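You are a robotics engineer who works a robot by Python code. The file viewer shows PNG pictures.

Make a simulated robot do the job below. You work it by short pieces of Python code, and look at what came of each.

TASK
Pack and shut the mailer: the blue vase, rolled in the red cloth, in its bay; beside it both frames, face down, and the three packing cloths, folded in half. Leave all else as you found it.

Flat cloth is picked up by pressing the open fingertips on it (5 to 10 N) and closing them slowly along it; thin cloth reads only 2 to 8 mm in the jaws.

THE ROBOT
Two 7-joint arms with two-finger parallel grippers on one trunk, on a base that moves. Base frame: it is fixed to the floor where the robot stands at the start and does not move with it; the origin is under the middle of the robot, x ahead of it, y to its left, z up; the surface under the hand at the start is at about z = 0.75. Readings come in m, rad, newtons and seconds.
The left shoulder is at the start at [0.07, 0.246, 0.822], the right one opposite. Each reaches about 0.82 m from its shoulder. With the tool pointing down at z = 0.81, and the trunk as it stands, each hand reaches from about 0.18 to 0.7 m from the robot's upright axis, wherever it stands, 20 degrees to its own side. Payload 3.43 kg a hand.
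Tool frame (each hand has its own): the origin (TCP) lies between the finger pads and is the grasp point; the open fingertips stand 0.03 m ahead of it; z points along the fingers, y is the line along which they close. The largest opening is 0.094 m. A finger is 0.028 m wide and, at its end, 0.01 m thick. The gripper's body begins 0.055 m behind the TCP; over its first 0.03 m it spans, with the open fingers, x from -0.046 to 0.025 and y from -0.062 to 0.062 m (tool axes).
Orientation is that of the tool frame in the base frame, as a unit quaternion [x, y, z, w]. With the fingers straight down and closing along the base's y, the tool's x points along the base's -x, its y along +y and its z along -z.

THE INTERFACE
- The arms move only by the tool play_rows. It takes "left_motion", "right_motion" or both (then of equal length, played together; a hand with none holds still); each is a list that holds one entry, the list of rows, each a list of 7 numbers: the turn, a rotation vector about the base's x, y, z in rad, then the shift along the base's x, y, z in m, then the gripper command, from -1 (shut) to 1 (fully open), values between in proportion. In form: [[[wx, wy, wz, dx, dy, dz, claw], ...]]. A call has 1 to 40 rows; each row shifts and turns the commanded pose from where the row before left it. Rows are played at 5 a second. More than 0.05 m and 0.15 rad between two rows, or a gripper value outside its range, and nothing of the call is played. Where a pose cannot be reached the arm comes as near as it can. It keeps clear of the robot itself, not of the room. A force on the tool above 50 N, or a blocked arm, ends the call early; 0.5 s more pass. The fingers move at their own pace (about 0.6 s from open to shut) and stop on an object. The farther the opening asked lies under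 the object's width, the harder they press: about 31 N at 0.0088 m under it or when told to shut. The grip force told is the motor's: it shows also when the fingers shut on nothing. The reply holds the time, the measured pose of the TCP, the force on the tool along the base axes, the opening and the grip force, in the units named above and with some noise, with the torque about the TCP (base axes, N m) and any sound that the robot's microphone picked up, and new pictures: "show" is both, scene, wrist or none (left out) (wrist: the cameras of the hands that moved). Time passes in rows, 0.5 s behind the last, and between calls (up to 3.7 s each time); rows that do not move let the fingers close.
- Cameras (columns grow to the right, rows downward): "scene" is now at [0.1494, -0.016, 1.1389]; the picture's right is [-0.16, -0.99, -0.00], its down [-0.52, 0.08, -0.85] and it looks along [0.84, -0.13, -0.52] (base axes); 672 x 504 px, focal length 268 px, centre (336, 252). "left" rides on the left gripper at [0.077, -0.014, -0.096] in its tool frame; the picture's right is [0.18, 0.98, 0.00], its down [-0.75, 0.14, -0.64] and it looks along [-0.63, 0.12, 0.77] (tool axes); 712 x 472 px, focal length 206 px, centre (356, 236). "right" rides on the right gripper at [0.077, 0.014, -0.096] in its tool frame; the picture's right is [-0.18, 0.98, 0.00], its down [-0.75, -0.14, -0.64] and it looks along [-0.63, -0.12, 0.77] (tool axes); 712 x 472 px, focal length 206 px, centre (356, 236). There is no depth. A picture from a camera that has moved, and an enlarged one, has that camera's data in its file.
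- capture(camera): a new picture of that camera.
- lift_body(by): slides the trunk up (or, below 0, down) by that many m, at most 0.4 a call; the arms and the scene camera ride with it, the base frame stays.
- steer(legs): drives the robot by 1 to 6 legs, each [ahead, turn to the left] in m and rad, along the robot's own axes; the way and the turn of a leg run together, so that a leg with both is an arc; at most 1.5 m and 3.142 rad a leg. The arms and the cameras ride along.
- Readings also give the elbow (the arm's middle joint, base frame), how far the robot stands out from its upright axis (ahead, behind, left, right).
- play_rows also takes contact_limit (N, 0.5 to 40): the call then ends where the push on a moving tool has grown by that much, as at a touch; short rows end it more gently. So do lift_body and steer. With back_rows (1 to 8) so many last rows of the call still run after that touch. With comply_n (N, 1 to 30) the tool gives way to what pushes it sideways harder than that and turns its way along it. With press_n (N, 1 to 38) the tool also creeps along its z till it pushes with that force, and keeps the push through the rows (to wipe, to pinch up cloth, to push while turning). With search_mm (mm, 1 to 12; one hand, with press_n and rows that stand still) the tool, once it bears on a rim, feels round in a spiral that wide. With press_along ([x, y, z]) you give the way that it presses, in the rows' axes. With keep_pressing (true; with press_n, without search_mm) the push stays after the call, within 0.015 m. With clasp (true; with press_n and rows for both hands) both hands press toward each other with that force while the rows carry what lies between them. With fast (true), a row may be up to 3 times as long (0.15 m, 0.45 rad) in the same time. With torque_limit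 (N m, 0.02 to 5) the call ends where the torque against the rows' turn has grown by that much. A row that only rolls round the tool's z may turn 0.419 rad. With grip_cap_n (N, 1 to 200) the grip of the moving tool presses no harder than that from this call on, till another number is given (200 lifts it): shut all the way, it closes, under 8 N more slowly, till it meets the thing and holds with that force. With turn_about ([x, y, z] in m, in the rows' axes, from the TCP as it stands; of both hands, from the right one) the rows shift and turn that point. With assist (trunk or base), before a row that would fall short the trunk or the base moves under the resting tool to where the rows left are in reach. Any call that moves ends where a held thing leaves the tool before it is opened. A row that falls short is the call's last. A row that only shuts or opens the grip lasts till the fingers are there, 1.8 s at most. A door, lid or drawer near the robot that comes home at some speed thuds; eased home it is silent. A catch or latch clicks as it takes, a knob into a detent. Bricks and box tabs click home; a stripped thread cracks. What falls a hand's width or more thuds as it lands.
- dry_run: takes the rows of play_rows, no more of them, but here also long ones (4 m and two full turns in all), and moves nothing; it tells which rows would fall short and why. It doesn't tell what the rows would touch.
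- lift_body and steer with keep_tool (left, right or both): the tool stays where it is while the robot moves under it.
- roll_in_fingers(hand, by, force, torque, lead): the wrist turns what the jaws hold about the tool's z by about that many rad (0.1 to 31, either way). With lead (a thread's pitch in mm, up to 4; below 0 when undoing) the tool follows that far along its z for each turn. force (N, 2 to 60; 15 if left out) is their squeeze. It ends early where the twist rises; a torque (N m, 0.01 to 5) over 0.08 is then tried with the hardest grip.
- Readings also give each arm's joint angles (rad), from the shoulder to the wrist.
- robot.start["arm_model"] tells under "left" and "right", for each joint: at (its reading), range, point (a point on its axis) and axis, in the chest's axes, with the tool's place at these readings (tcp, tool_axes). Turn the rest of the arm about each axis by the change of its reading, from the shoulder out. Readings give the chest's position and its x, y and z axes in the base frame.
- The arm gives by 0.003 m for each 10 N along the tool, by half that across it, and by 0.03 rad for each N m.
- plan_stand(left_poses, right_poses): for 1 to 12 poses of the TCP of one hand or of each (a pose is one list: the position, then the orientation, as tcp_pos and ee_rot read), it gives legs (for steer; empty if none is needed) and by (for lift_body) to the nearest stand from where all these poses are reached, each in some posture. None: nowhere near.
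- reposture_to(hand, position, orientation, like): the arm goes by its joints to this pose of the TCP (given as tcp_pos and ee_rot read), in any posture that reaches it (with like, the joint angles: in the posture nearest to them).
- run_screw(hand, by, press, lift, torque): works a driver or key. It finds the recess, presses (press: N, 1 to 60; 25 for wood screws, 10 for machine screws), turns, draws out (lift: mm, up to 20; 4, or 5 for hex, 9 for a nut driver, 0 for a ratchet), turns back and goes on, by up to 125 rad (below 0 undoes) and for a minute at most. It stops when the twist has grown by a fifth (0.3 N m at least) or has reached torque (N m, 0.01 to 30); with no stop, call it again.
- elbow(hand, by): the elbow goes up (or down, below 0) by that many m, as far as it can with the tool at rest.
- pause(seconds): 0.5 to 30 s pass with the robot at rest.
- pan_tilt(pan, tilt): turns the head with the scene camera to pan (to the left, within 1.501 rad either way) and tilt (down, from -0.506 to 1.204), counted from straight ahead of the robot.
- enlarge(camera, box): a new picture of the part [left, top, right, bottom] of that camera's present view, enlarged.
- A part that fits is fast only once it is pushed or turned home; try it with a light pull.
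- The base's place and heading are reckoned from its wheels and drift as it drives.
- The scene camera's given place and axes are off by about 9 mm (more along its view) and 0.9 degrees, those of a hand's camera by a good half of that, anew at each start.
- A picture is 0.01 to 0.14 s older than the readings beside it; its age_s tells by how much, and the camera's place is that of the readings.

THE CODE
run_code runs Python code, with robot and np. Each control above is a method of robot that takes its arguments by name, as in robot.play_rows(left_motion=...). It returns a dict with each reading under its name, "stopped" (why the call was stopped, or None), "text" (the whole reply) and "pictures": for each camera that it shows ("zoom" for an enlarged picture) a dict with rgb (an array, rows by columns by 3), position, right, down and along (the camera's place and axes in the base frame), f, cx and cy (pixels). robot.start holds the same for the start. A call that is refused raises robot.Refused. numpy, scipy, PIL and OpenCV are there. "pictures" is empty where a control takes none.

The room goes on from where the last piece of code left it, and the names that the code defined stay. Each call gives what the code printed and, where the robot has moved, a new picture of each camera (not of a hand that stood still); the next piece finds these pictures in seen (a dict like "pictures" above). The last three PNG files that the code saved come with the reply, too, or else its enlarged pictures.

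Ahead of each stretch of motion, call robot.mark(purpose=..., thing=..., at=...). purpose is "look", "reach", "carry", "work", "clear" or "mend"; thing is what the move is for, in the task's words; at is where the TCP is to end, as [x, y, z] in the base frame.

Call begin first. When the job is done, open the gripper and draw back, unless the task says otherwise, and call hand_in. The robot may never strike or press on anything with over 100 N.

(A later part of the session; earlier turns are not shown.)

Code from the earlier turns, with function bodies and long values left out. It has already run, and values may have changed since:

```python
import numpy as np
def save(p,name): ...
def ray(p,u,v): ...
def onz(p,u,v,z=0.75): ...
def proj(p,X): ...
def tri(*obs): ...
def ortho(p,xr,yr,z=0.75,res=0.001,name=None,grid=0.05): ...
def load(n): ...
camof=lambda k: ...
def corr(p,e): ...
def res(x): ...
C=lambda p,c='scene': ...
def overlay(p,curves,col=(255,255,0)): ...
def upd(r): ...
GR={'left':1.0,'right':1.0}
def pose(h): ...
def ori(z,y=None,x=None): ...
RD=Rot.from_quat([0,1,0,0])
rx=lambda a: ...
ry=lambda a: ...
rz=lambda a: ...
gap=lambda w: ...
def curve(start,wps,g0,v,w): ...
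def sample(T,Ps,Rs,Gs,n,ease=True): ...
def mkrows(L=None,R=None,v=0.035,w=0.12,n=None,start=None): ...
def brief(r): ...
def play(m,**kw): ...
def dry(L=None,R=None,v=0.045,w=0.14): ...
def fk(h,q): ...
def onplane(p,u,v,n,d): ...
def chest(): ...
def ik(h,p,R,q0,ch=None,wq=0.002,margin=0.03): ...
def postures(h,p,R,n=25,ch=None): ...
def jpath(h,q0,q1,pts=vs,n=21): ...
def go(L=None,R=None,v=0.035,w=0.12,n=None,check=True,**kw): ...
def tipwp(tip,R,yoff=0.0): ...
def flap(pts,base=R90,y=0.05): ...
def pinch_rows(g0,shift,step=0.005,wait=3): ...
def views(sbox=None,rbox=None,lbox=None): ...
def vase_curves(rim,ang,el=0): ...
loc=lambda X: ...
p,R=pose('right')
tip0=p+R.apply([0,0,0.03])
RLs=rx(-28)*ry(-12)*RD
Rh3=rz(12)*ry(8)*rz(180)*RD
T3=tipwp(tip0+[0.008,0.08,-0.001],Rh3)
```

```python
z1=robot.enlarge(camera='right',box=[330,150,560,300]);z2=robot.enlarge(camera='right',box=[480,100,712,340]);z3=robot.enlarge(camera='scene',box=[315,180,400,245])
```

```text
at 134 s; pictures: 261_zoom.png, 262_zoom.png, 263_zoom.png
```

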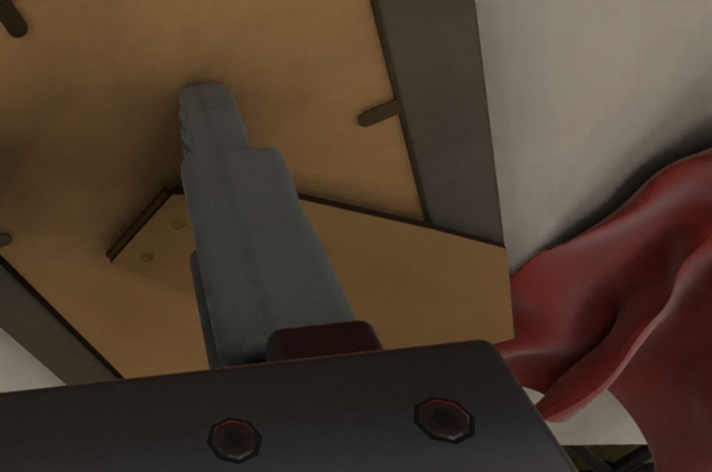

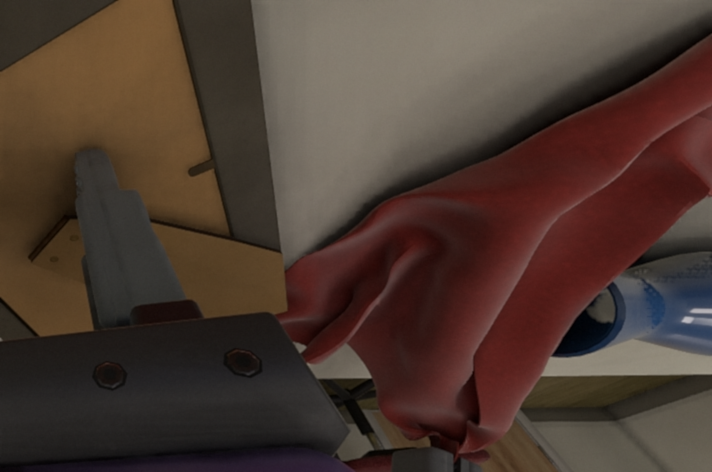

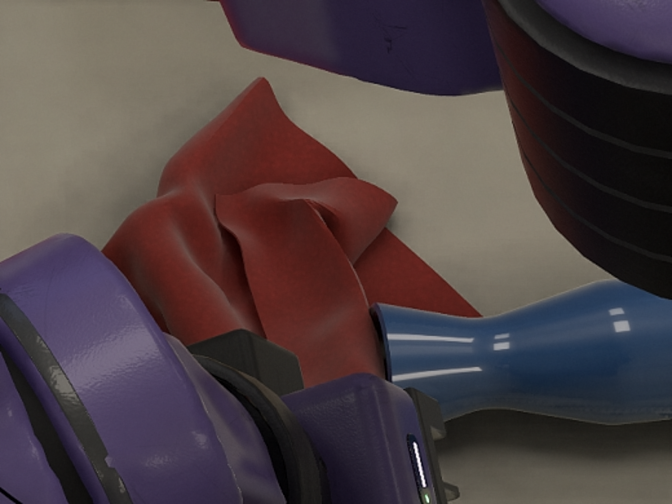

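```python
p,R=pose('right');tip0=p+R.apply([0,0,0.03])
Rh4=rz(12)*ry(2)*rz(180)*RD
T4=tipwp(tip0+[0.022,0.022,-0.0005],Rh4)
r=go(R=[(T4,Rh4)],v=0.009,w=0.05,press_n=5,press_along=[0,0,-1])
V=views(None,[330,130,712,340],[300,150,620,300])
```

```text
t=135.9 stopped=None
 l p=[ 0.4087 -0.0964  0.8411] z=[ 0.21 -0.46 -0.86] y=[ 0.    0.88 -0.47] F=[-0.3, -0.6, 0.3] M=[0.12, -0.06, 0.03] gap=0.0018 grip=27.3
 r p=[0.5725 0.1477 0.7923] z=[-0.03  0.   -1.  ] y=[ 0.21 -0.98 -0.01] F=[-0.6, -2.2, 4.2] M=[0.22, 0.2, -0.01] gap=0.0497 grip=0.0 
 right joints allow a turn about the tool's z of: [4.887, -1.222]
at 136 s; pictures: scene, right, 266_zoom.png, 267_zoom.png
```

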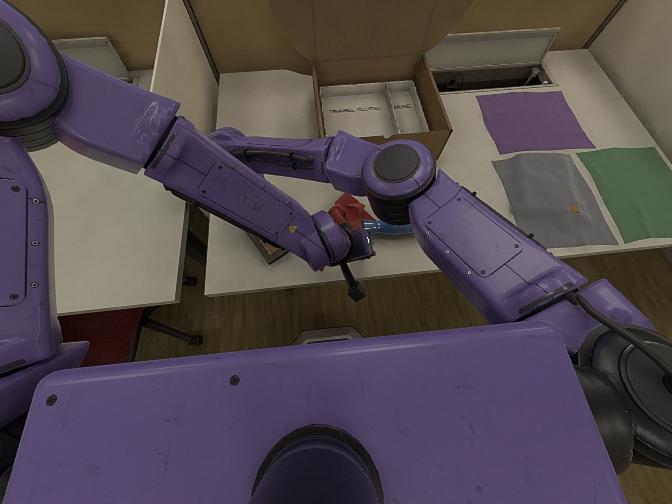

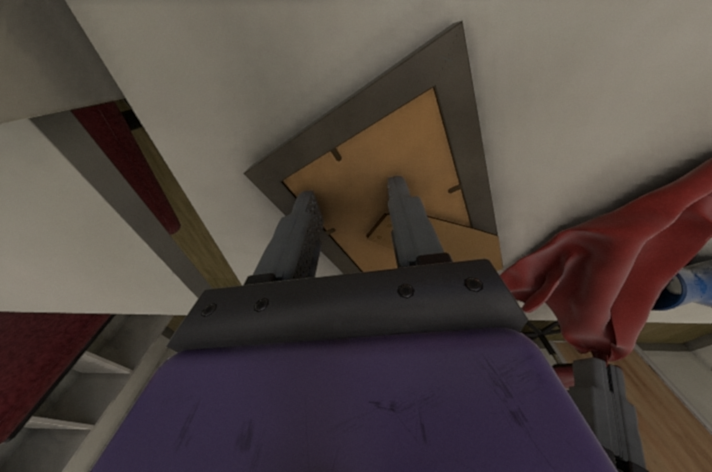

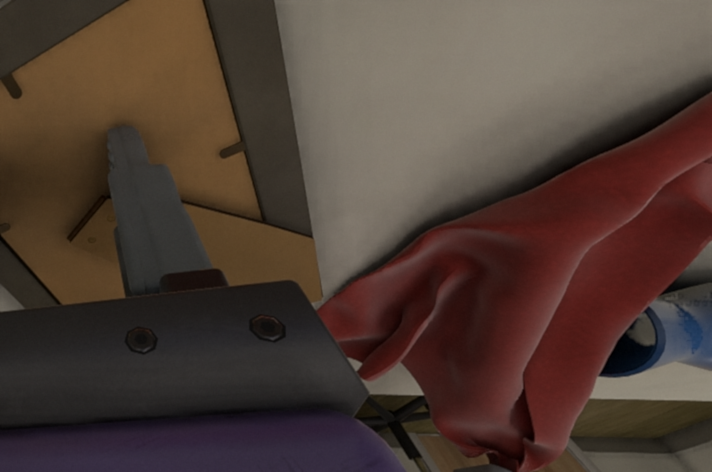

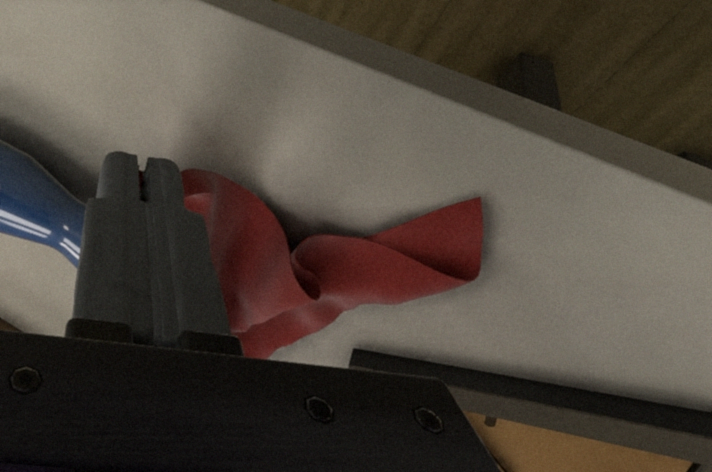

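```python
robot.mark(purpose='clear',thing='frame',at=[0.46,-0.2,0.95])
p,R=pose('right')
Rw=rz(75)*ry(-50)*RD
r=go(R=[(p+[0.005,-0.005,0.05],R),([0.615,-0.02,0.885],rz(150)*RD),([0.60,-0.16,0.92],rz(110)*ry(-10)*RD),([0.50,-0.225,0.945],Rw,gap(0.06))],v=0.04,w=0.13)
RLh=rx(-25)*ry(-30)*RD
robot.mark(purpose='mend',thing='red cloth',at=[0.5,-0.04,1.15])
r=go(L=[(tipwp([0.45,-0.065,0.88],RLs),RLs),(tipwp([0.485,-0.045,0.98],RLh),RLh),(tipwp([0.50,-0.05,1.11],RLh),RLh)],v=0.022)
V=views([235,100,435,300],[200,0,520,290])
```

```text
t=140.9 stopped=None
 l p=[ 0.4095 -0.0966  0.8407] z=[ 0.21 -0.46 -0.86] y=[ 0.    0.88 -0.47] F=[-0.3, -1.4, 0.2] M=[0.19, -0.05, 0.06] gap=0.0018 grip=26.9
 r p=[ 0.5007 -0.2243  0.9426] z=[ 0.19  0.74 -0.64] y=[-0.97  0.26  0.  ] F=[-0.1, -2.2, 1.8] M=[-0.12, 0.02, 0.16] gap=0.0609 grip=0.1 
 right joints allow a turn about the tool's z of: [3.665, -2.094]
t=145.4 stopped=None
 l p=[ 0.4838 -0.0396  1.1346] z=[ 0.5  -0.37 -0.79] y=[-0.    0.91 -0.42] F=[0.7, -0.5, 0.8] M=[0.14, 0.13, -0.04] gap=0.0018 grip=27.0
 r p=[ 0.5011 -0.2243  0.9424] z=[ 0.19  0.74 -0.64] y=[-0.97  0.25  0.  ] F=[-0.6, -2.4, 2.0] M=[-0.12, -0.01, 0.13] gap=0.0609 grip=0.0 
 left joints allow a turn about the tool's z of: [5.411, -1.222]
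at 146 s; pictures: scene, right, left, 273_zoom.png, 274_zoom.png
```

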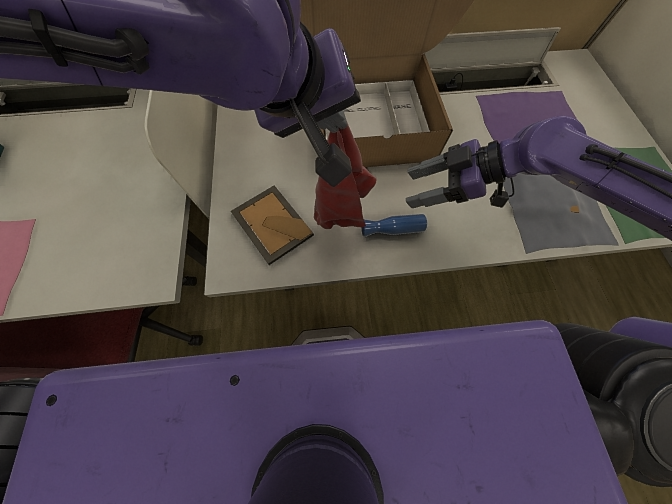

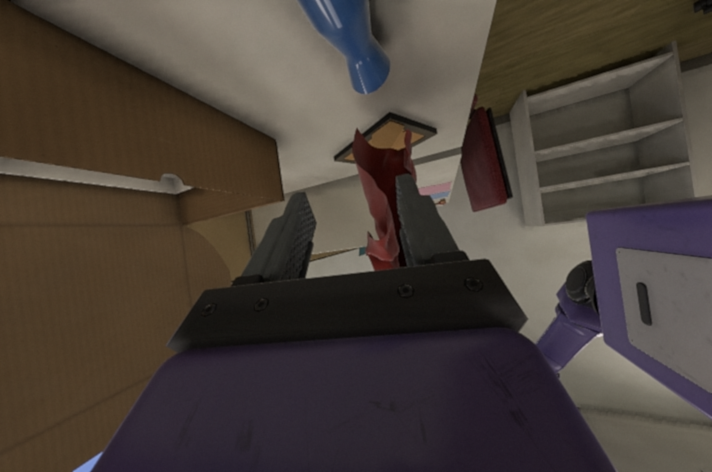

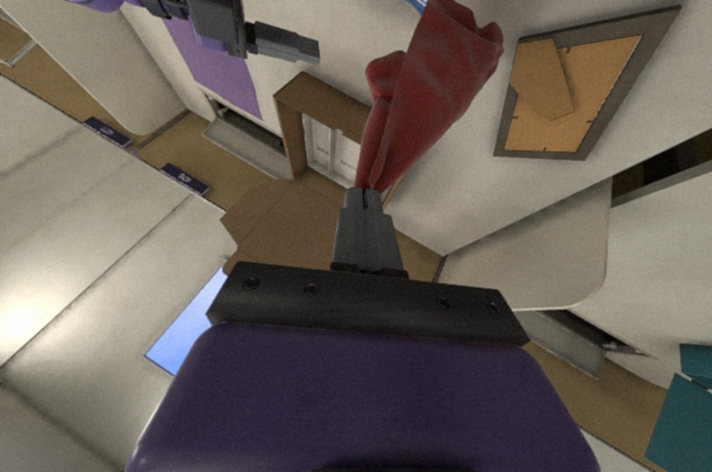

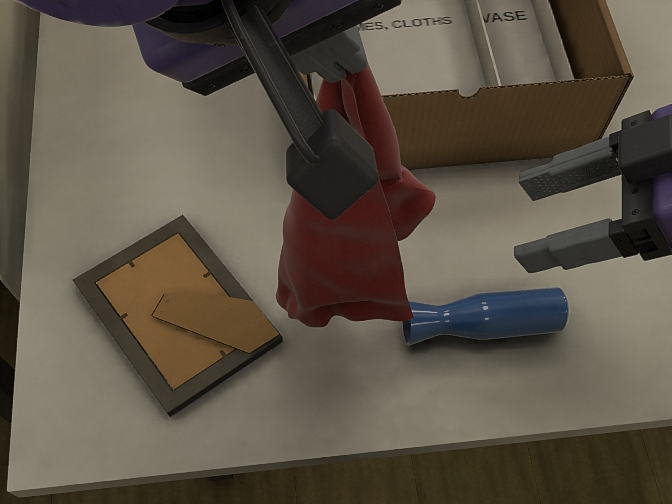

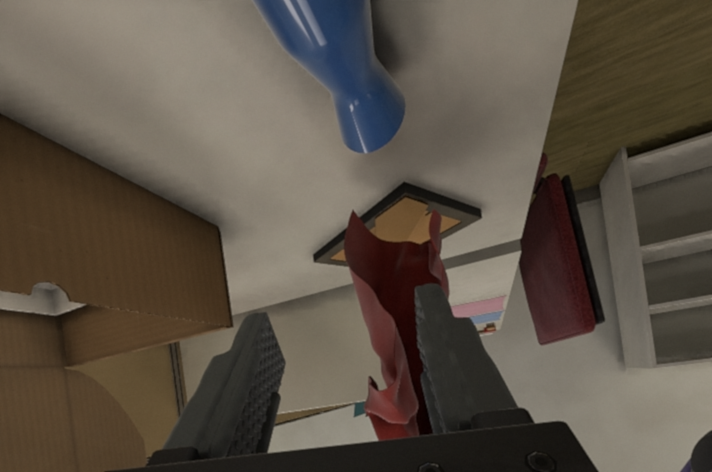

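```python
V=views([330,140,400,235],[340,190,430,275],[345,30,445,130])
```

```text
at 150 s; pictures: 276_zoom.png, 277_zoom.png, 278_zoom.png
```

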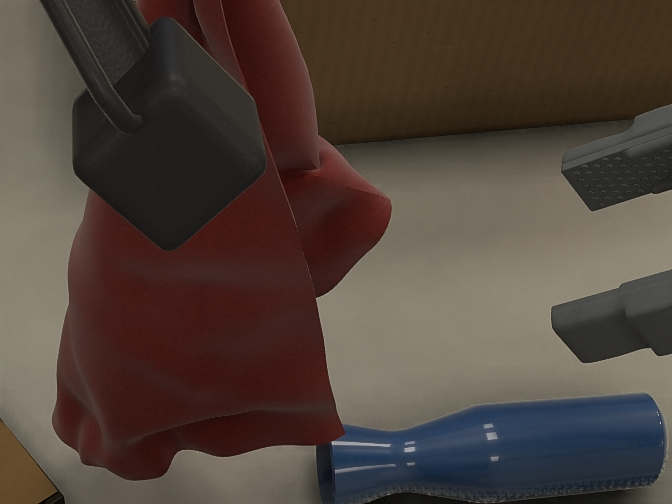

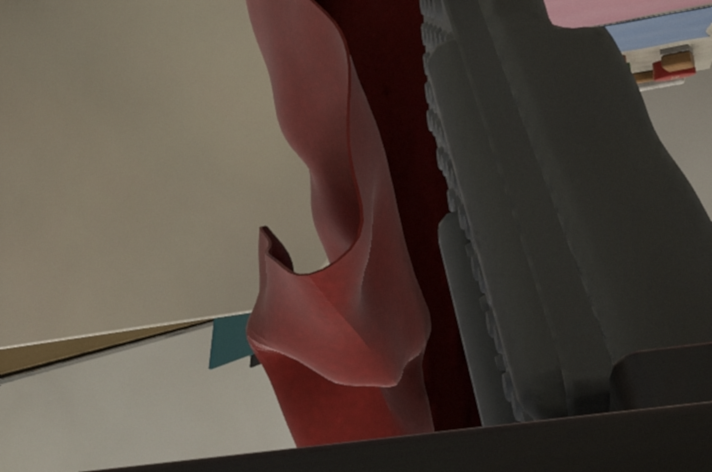

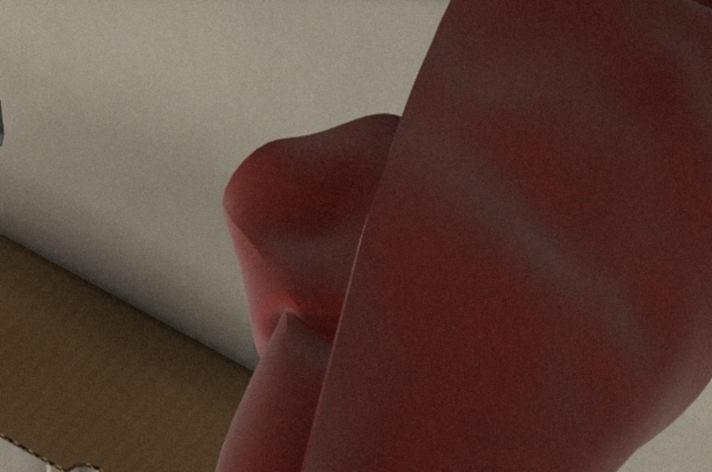

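```python
cs,cr,cl=C(V['s']),C(V['r'],'right'),C(V['l'],'left')
for a in[(263,228),(250,345),(395,385),(300,275),(430,330),(350,60)]:
    for b in[(390,208),(318,297),(318,168),(320,137)]:
        X,e=tri((cr,*a),(cs,*b))
        if max(e)<0.004: print(a,b,X,np.round(e,4),proj(cl,X))
r274,s273=C(load(274),'right'),C(load(273))
print(tri((r274,353,210),(s273,411,318)),tri((r274,436,211),(s273,411,318)))
```

```text
(263, 228) (390, 208) [ 0.5226 -0.1312  0.9407] [0.0024 0.0024] [225.7338 208.1399]
(263, 228) (318, 168) [ 0.5354 -0.1045  0.9431] [0.0025 0.0025] [300.1479 315.6513]
(250, 345) (320, 137) [ 0.538  -0.1046  0.9647] [0.0024 0.0024] [258.6841 371.652 ]
(395, 385) (318, 168) [ 0.5107 -0.0982  0.9785] [0.0002 0.0002] [283.8871 308.1137]
(300, 275) (390, 208) [ 0.5166 -0.1291  0.9501] [0.0032 0.0032] [219.8641 205.0113]
(300, 275) (318, 168) [ 0.5283 -0.1027  0.9536] [0.0015 0.0015] [295.354  314.5193]
(430, 330) (390, 208) [ 0.4984 -0.1229  0.9666] [0.0015 0.0015] [224.4954 166.775 ]
(350, 60) (318, 297) [ 0.5075 -0.1047  0.9083] [0.0024 0.0024] [394.8068 127.6585]
(array([ 0.5046, -0.1195,  0.8178]), [0.021450496744960384, 0.021450496744960336]) (array([ 0.4696, -0.1127,  0.8418]), [0.0011907336798627798, 0.001190733679862857])
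at 150 s; pictures: none, as the robot has not moved
```

```python
Rc=rz(85)*ry(-72)*RD
Tc=tipwp([0.515,-0.112,0.946],Rc)
robot.mark(purpose='mend',thing='red cloth',at=list(map(float,Tc)))
r=go(R=[(Tc-0.04*Rc.apply([0,0,1]),Rc,gap(0.052)),(Tc,Rc,None,0.012)],v=0.02,w=0.1)
V=views([330,140,430,235],[270,130,450,275],[300,20,445,140])
```

```text
t=152.1 stopped=None
 l p=[ 0.4838 -0.0396  1.1345] z=[ 0.5  -0.37 -0.79] y=[-0.    0.91 -0.42] F=[0.1, -0.9, 0.0] M=[0.14, 0.01, 0.02] gap=0.0018 grip=27.7
 r p=[ 0.5126 -0.1411  0.955 ] z=[ 0.09  0.95 -0.3 ] y=[-1.    0.09 -0.  ] F=[-1.0, -2.7, 2.7] M=[-0.4, -0.04, 0.04] gap=0.0509 grip=0.1 
 right joints allow a turn about the tool's z of: [5.236, -1.571]
at 152 s; pictures: scene, right, 281_zoom.png, 282_zoom.png, 283_zoom.png
```

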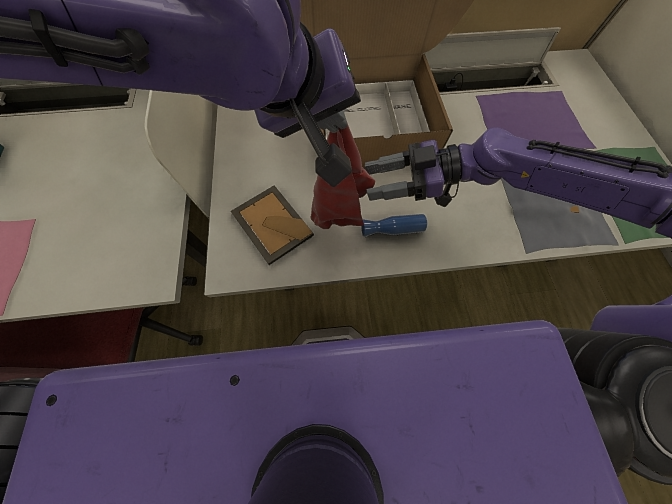

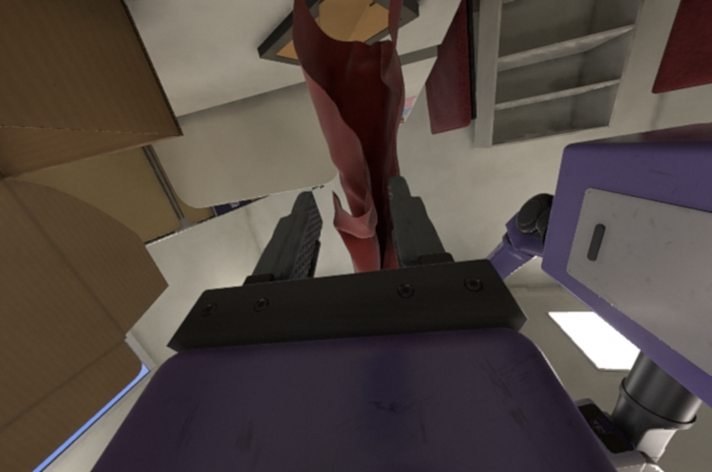

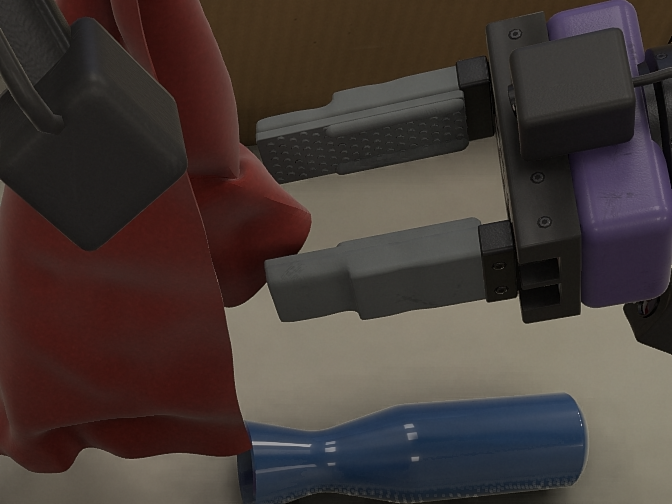

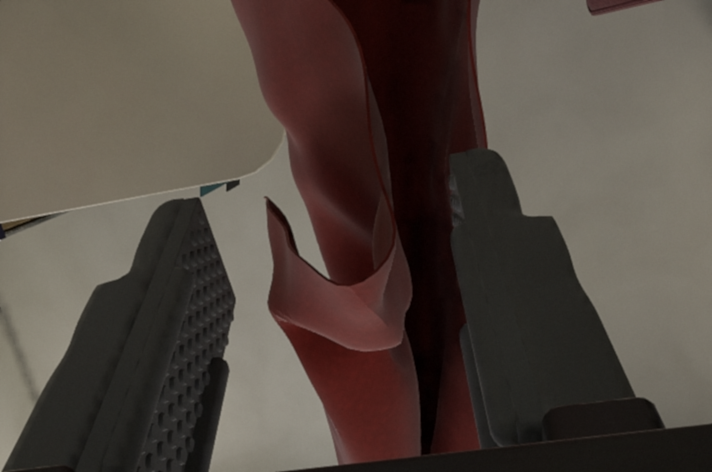

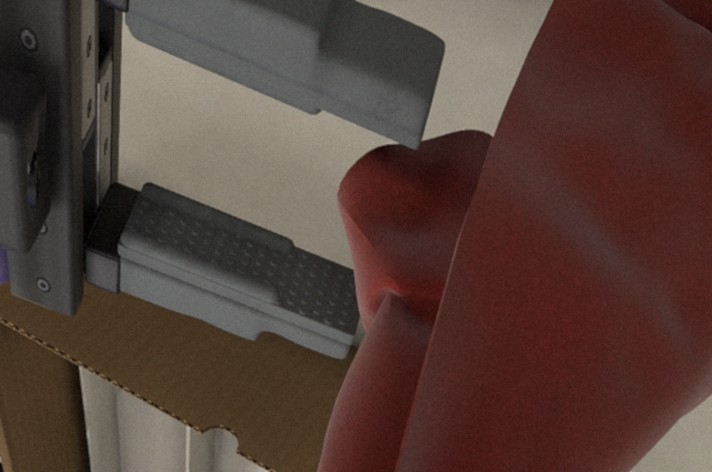

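```python
cr2=C(V['r'],'right');p,R=pose('right')
for a,b in[((263,228),(267,198)),((250,345),(270,310)),((395,385),(392,349)),((300,275),(340,285)),((430,330),(411,285))]:
    X,e=tri((cr,*a),(cr2,*b));print(X,np.round(e,4),R.inv().apply(X-p))
```

```text
[ 0.5423 -0.0751  0.9407] [0.0007 0.0007] [-0.0071 -0.0237  0.0695]
[ 0.5431 -0.0926  0.9672] [0.0011 0.0011] [-0.027  -0.0261  0.0449]
[ 0.5103 -0.1001  0.9783] [0.0002 0.0002] [-0.0346  0.0058  0.0316]
[ 0.5161 -0.1317  0.9513] [0.0023 0.0023] [ 0.0006 -0.0026  0.0104]
[ 0.5057 -0.0773  0.9694] [0.0002 0.0002] [-0.0329  0.0125  0.0556]
at 152 s; pictures: none, as the robot has not moved
```

```python
z1=robot.enlarge(camera='right',box=[250,0,470,275]);z2=robot.enlarge(camera='right',box=[315,165,400,255]);z3=robot.enlarge(camera='left',box=[340,0,520,200])
```

```text
at 152 s; pictures: 285_zoom.png, 286_zoom.png, 287_zoom.png
```

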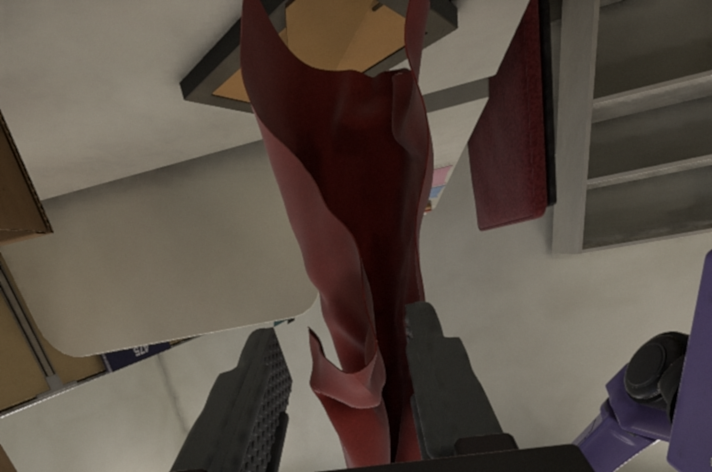

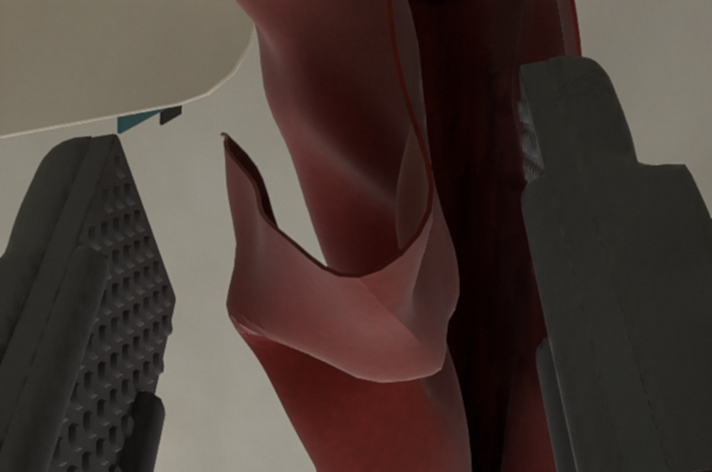

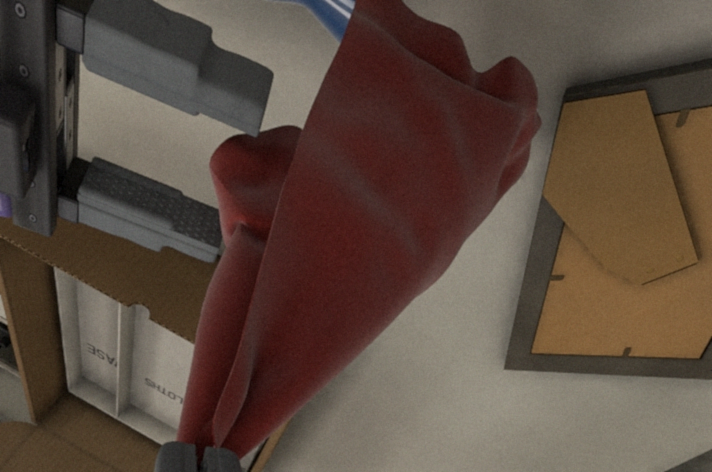

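```python
Rc=rz(85)*ry(-88)*RD
r=go(R=[(tipwp([0.532,-0.135,0.939],Rc),Rc,gap(0.034)),(tipwp([0.541,-0.118,0.939],Rc),Rc,gap(0.026)),(tipwp([0.545,-0.076,0.943],Rc),Rc,None,0.01)],v=0.012,w=0.08)
V=views([330,130,430,225],[290,140,430,260],[320,40,445,160])
```

```text
t=154.7 stopped=None
 l p=[ 0.4838 -0.0394  1.1345] z=[ 0.5  -0.37 -0.79] y=[-0.    0.91 -0.42] F=[0.2, -0.7, 0.6] M=[0.16, 0.06, 0.02] gap=0.0018 grip=26.9
 r p=[ 0.5419 -0.1054  0.9438] z=[ 0.09  1.   -0.04] y=[-1.    0.09  0.  ] F=[-0.9, -3.2, 3.2] M=[-0.61, 0.0, 0.09] gap=0.0265 grip=0.1 
 right joints allow a turn about the tool's z of: [5.236, -1.745]
at 155 s; pictures: scene, right, 290_zoom.png, 291_zoom.png, 292_zoom.png
```

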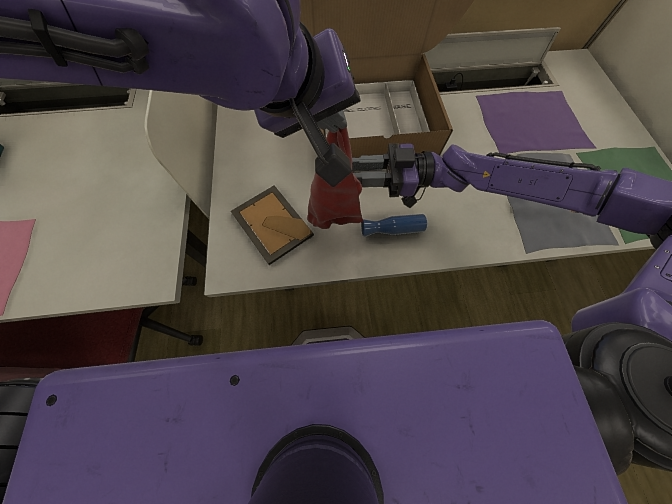

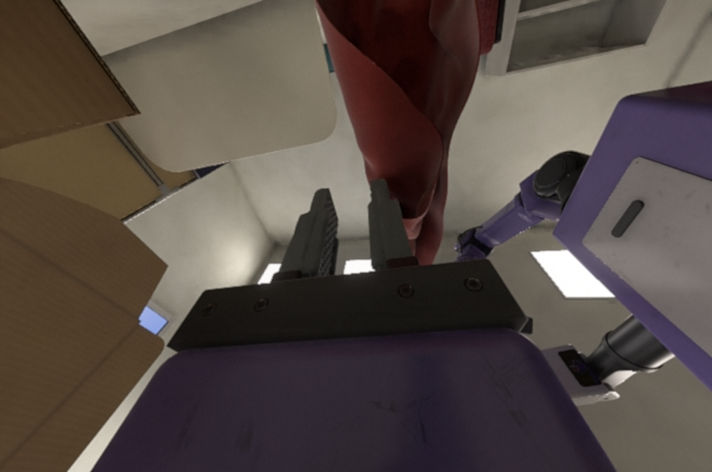

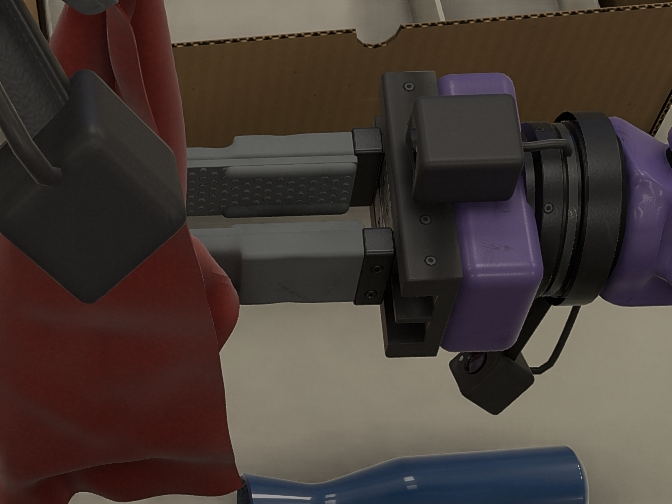

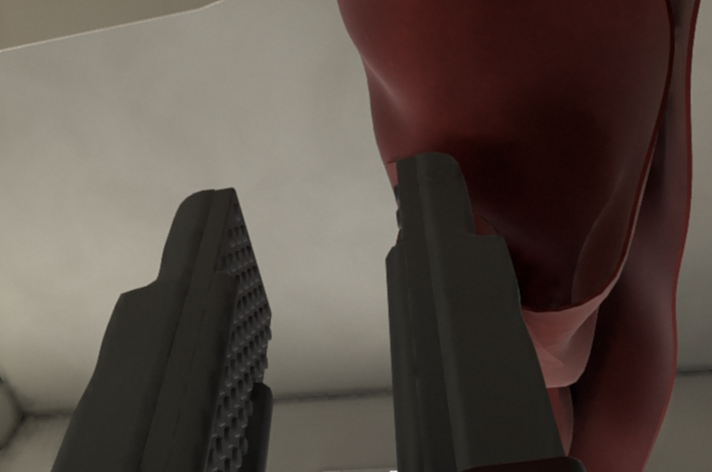

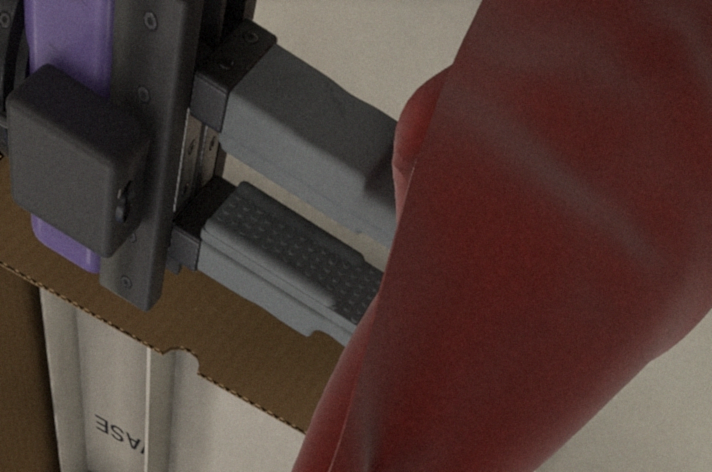

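```python
r=go(R=[(tipwp([0.548,-0.082,0.928],Rc),Rc,gap(0.03)),(tipwp([0.547,-0.085,0.918],Rc),Rc)],v=0.008)
r=upd(robot.pause(seconds=1.0))
V=views([330,130,430,235],[290,150,430,275],[320,20,445,140])
```

```text
t=158.0 stopped=None
 l p=[ 0.4838 -0.0395  1.1345] z=[ 0.5  -0.37 -0.79] y=[-0.    0.91 -0.42] F=[0.5, -0.9, 0.8] M=[0.2, 0.11, 0.02] gap=0.0018 grip=27.3
 r p=[ 0.5441 -0.1148  0.9192] z=[ 0.09  1.   -0.04] y=[-1.    0.09  0.  ] F=[-0.7, -3.0, 3.6] M=[-0.66, 0.02, 0.14] gap=0.0295 grip=0.1 
 right joints allow a turn about the tool's z of: [5.236, -1.745]
at 159 s; pictures: scene, right, 297_zoom.png, 298_zoom.png, 299_zoom.png
```

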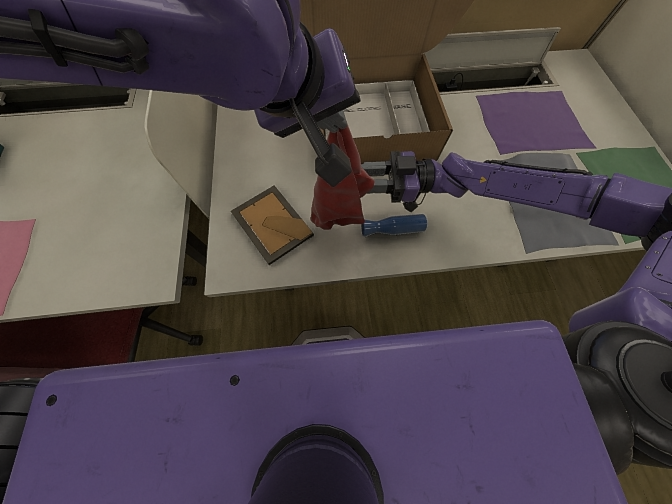

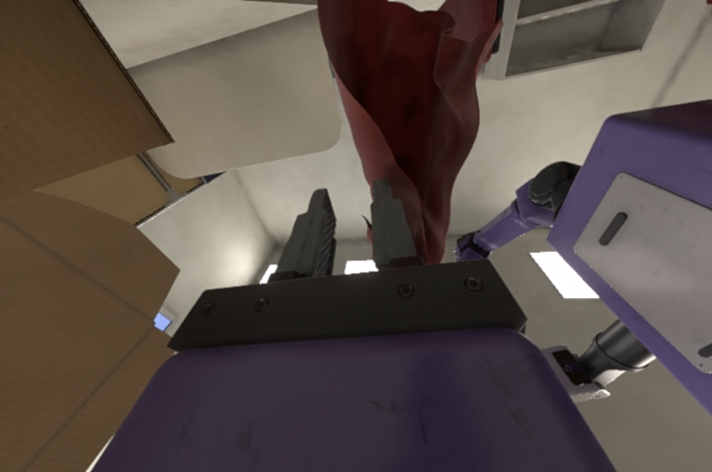

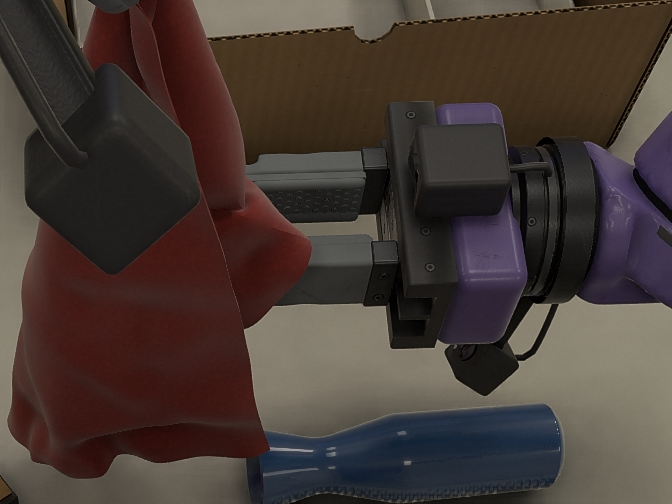

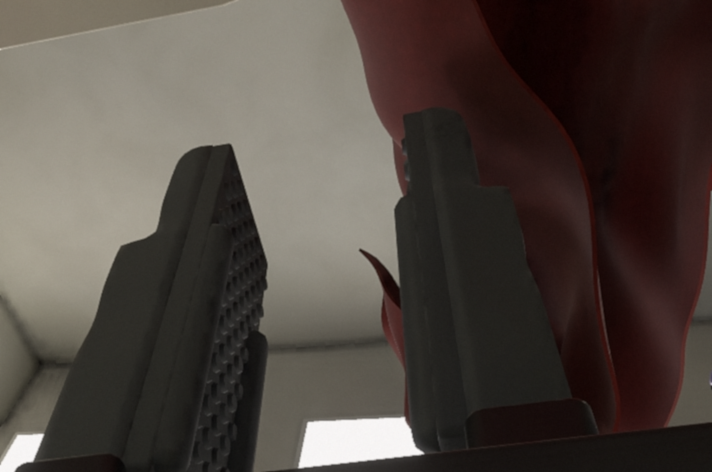

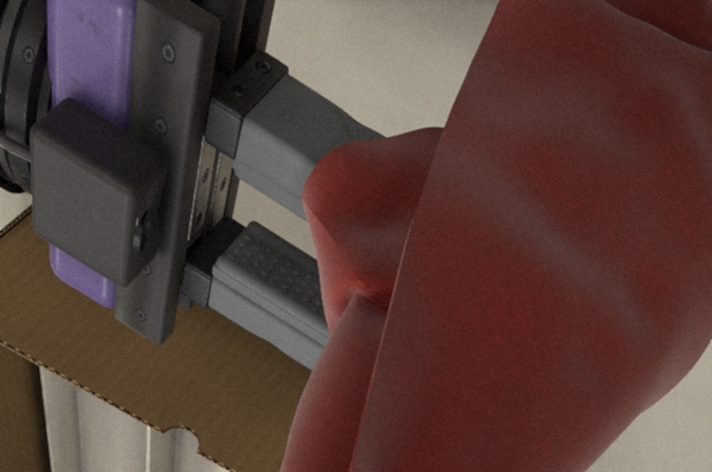

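```python
Rc2=rz(85)*ry(-102)*RD
r=go(R=[(tipwp([0.545,-0.077,0.925],Rc2),Rc2),(tipwp([0.545,-0.071,0.944],Rc2),Rc2)],v=0.006,w=0.06)
V=views([330,130,430,235],[290,150,430,275],[320,20,445,140])
```

```text
t=164.7 stopped=None
 l p=[ 0.4838 -0.0395  1.1344] z=[ 0.5  -0.37 -0.79] y=[-0.    0.91 -0.42] F=[0.5, -1.0, 0.5] M=[0.19, 0.11, 0.02] gap=0.0018 grip=27.2
 r p=[ 0.5429 -0.1     0.9373] z=[0.09 0.98 0.2 ] y=[-1.    0.09 -0.  ] F=[-1.1, -3.9, 3.6] M=[-0.8, 0.04, 0.09] gap=0.0295 grip=0.1 
 right joints allow a turn about the tool's z of: [5.236, -1.571]
at 165 s; pictures: scene, right, 303_zoom.png, 304_zoom.png, 305_zoom.png
```

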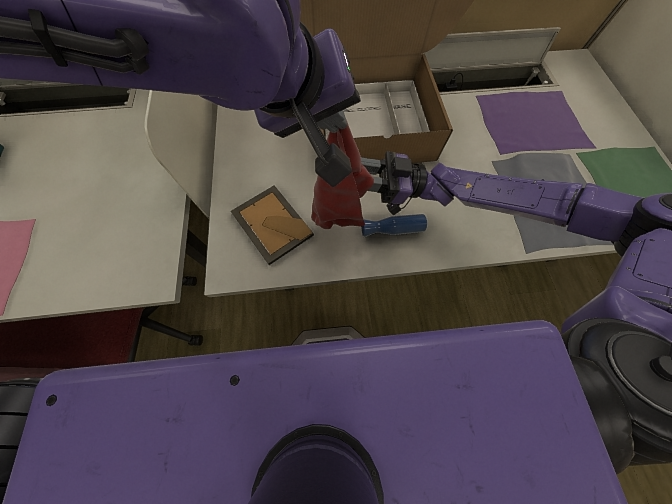

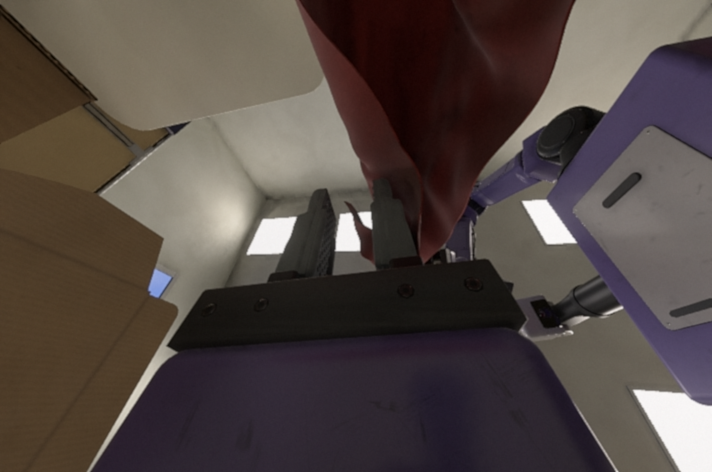

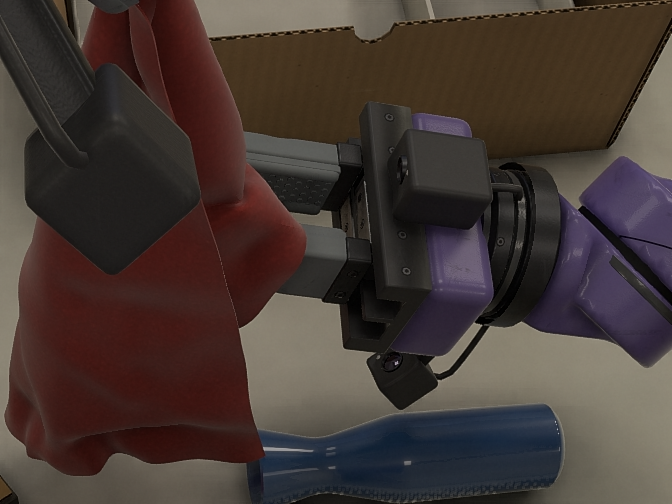

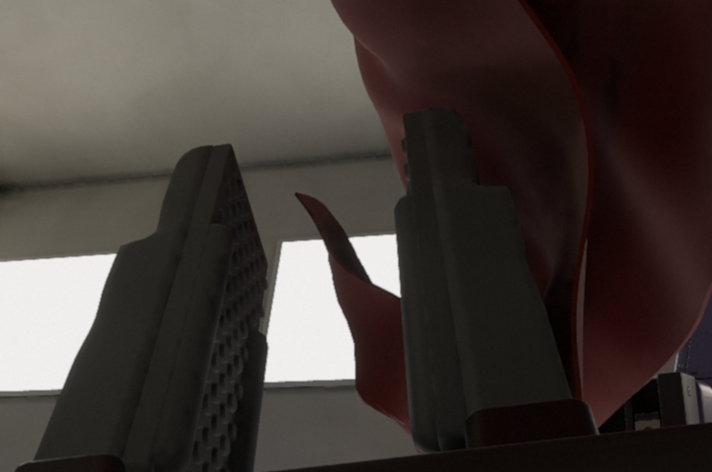

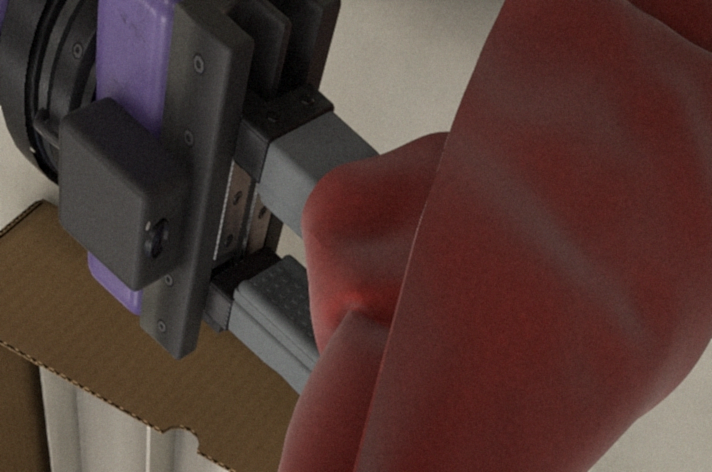

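```python
r=play({'right_motion':[[[0,0,0,-0.003,0.001,0.003,gap(0.02)],[0,0,0,-0.003,0.001,0.002,gap(0.008)],[0,0,0,-0.001,0,0,-1],[0,0,0,0,0,0,-1]]]},grip_cap_n=200)
V=views([330,130,430,235],[290,150,430,275])
```

```text
t=166.2 stopped=None
 l p=[ 0.4838 -0.0395  1.1345] z=[ 0.5  -0.37 -0.79] y=[-0.    0.91 -0.42] F=[0.0, -1.5, 0.8] M=[0.25, 0.07, 0.08] gap=0.0018 grip=26.8
 r p=[ 0.5357 -0.0985  0.9426] z=[0.09 0.98 0.2 ] y=[-1.    0.09 -0.  ] F=[-0.8, -3.6, 3.9] M=[-0.83, 0.05, 0.16] gap=0.0018 grip=24.0 
 right joints allow a turn about the tool's z of: [5.236, -1.571]
at 166 s; pictures: scene, right, 308_zoom.png, 309_zoom.png
```

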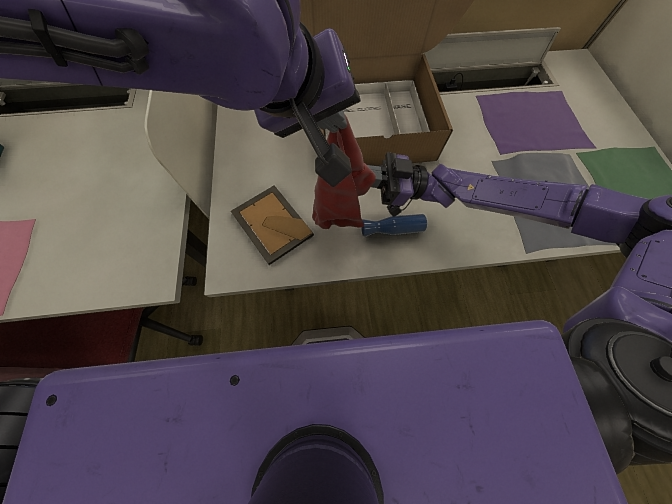

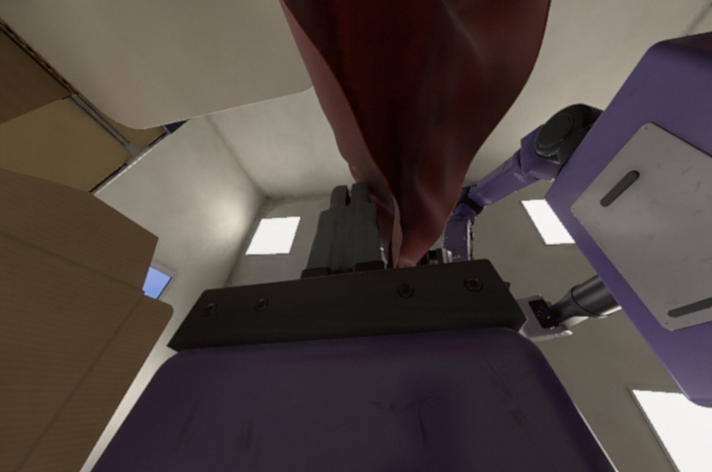

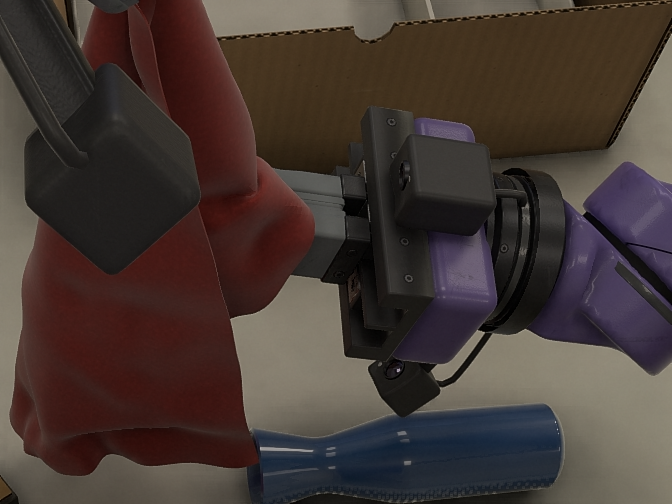

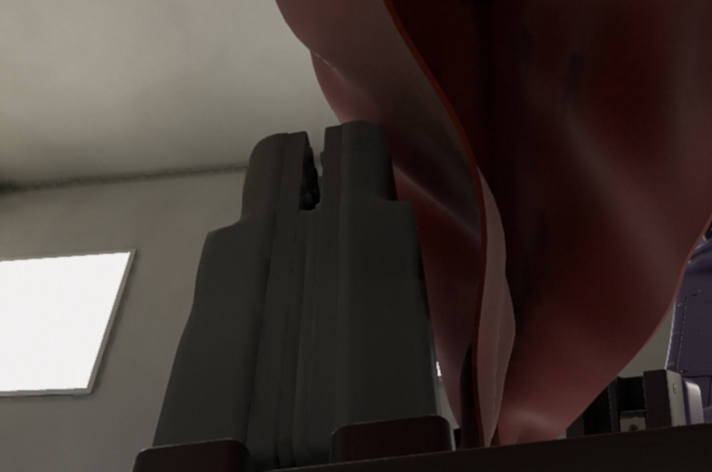

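```python
RLd=rx(-22)*ry(-35)*RD;RRd=ry(-20)*rz(90)*ry(-22)*RD
print(RLd.apply([0,0,1]),RRd.apply([0,0,1]))
robot.mark(purpose='carry',thing='red cloth',at=[0.64,-0.28,1.11])
wL=[(tipwp([0.53,-0.06,1.125],RLh),RLh),(tipwp([0.58,-0.09,1.12],RLd),RLd),(tipwp([0.645,-0.122,1.09],RLd),RLd)]
Rm1=rz(85)*ry(-70)*RD
wR=[(tipwp([0.565,-0.15,1.0],Rm1),Rm1),(tipwp([0.60,-0.23,1.075],RRd),RRd),(tipwp([0.645,-0.277,1.09],RRd),RRd)]
def sync(wL,wR,ks):
    outL=[];outR=[];pl=pose('left');pr=pose('right')
    # same knot times for both hands
    return ks
def go2(L,R,rows,check=True,**kw):
    T=np.r_[0,np.cumsum(rows)].astype(float);m={}
    for h,wp in(('left',L),('right',R)):
        _,Ps,Rs,Gs=curve(pose(h),wp,GR[h],1,1);m[h+'_motion']=(T,Ps,Rs,Gs)
    N=int(round(T[-1]))
    while True:
        out={k:[sample(*c,N)] for k,c in m.items()};a=np.array([o[0] for o in out.values()])
        if np.linalg.norm(a[...,:3],axis=-1).max()<0.148 and np.linalg.norm(a[...,3:6],axis=-1).max()<0.049: break
        N+=1
    if check:
        t=robot.dry_run(**(out if N<=40 else {k:[sample(*c,40,False)] for k,c in m.items()}))['text']
        if check=='only': print(t);return
        if 'every row is in reach' not in t: raise RuntimeError(t)
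    return play(out,**kw)
r=go2(wL,wR,[6,8,6])
V=views([300,60,520,280])
```

```text
[ 0.5736 -0.3069 -0.7595] [ 0.3171  0.3746 -0.8713]
t=170.7 stopped=None
 l p=[ 0.6273 -0.113   1.1122] z=[ 0.58 -0.31 -0.76] y=[-0.    0.93 -0.38] F=[-0.2, -1.1, 0.4] M=[0.14, 0.03, 0.07] gap=0.0018 grip=27.4
 r p=[ 0.6351 -0.2878  1.116 ] z=[ 0.32  0.38 -0.87] y=[-0.94  0.   -0.34] F=[0.2, -1.6, -0.2] M=[0.1, 0.05, 0.12] gap=0.0018 grip=23.9 
 left joints allow a turn about the tool's z of: [4.887, -1.745] | right joints allow a turn about the tool's z of: [4.887, -2.443]
at 171 s; pictures: scene, right, left, 313_zoom.png
```

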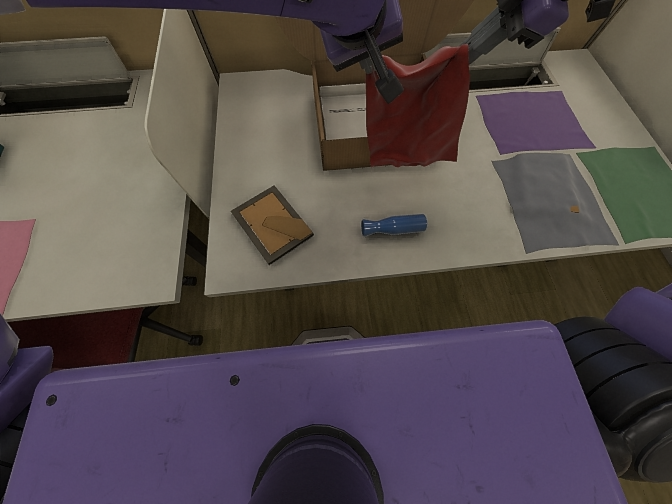

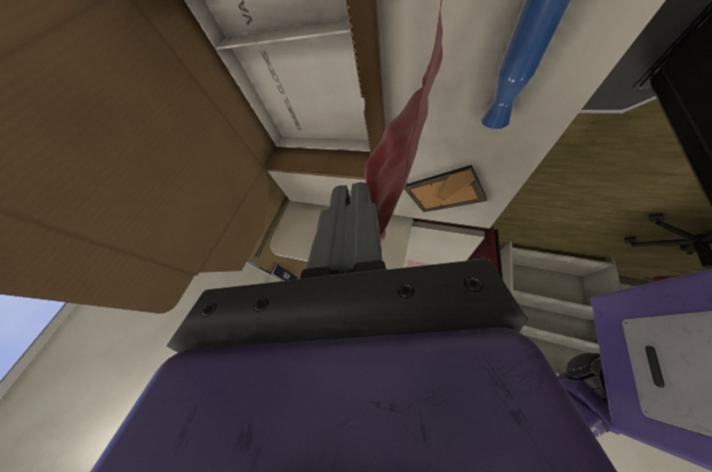

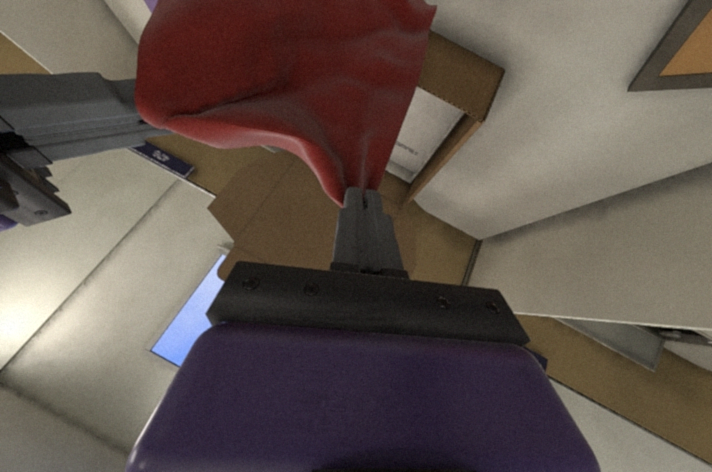

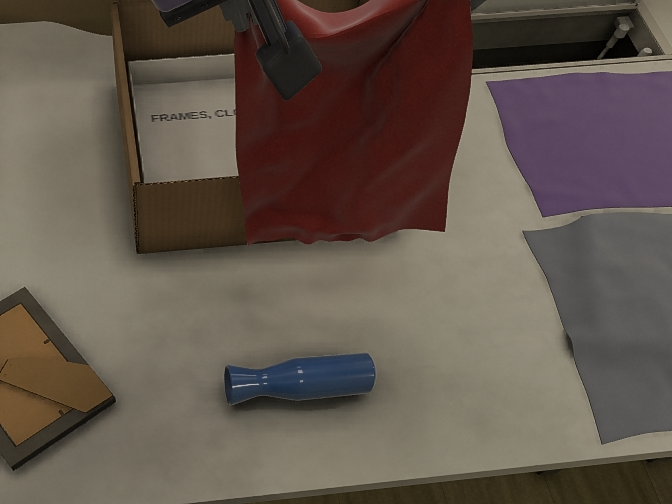

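```python
cs=C(V['s']);ps=C(seen['scene'])
for u,v in[(246,244),(445,231),(236,80),(470,80)]: print(onplane(cs,u,v,[1,0,0],0.645))
for u,v in[(369,60),(385,56),(410,66),(440,50),(468,46)]: print('top',onplane(ps,u,v,[1,0,0],0.645))
print('vase',onz(cs,229,385,0.774),onz(cs,375,373,0.774))
cr=C(seen['right'],'right');print('vase r',onz(cr,496,121,0.774),onz(cr,545,10,0.774))
```

```text
[ 0.645  -0.1549  0.8266]
[ 0.645  -0.3845  0.8233]
[ 0.645  -0.1205  1.0275]
[ 0.645  -0.3223  1.014 ]
top [ 0.645  -0.1177  1.0898]
top [ 0.645  -0.1434  1.0946]
top [ 0.645  -0.1899  1.0761]
top [ 0.645  -0.2335  1.0992]
top [ 0.645  -0.2787  1.103 ]
vase [ 0.4982 -0.1207  0.774 ] [ 0.4976 -0.2851  0.774 ]
vase r [ 0.5008 -0.1215  0.774 ] [ 0.5017 -0.262   0.774 ]
at 171 s; pictures: none, as the robot has not moved
```

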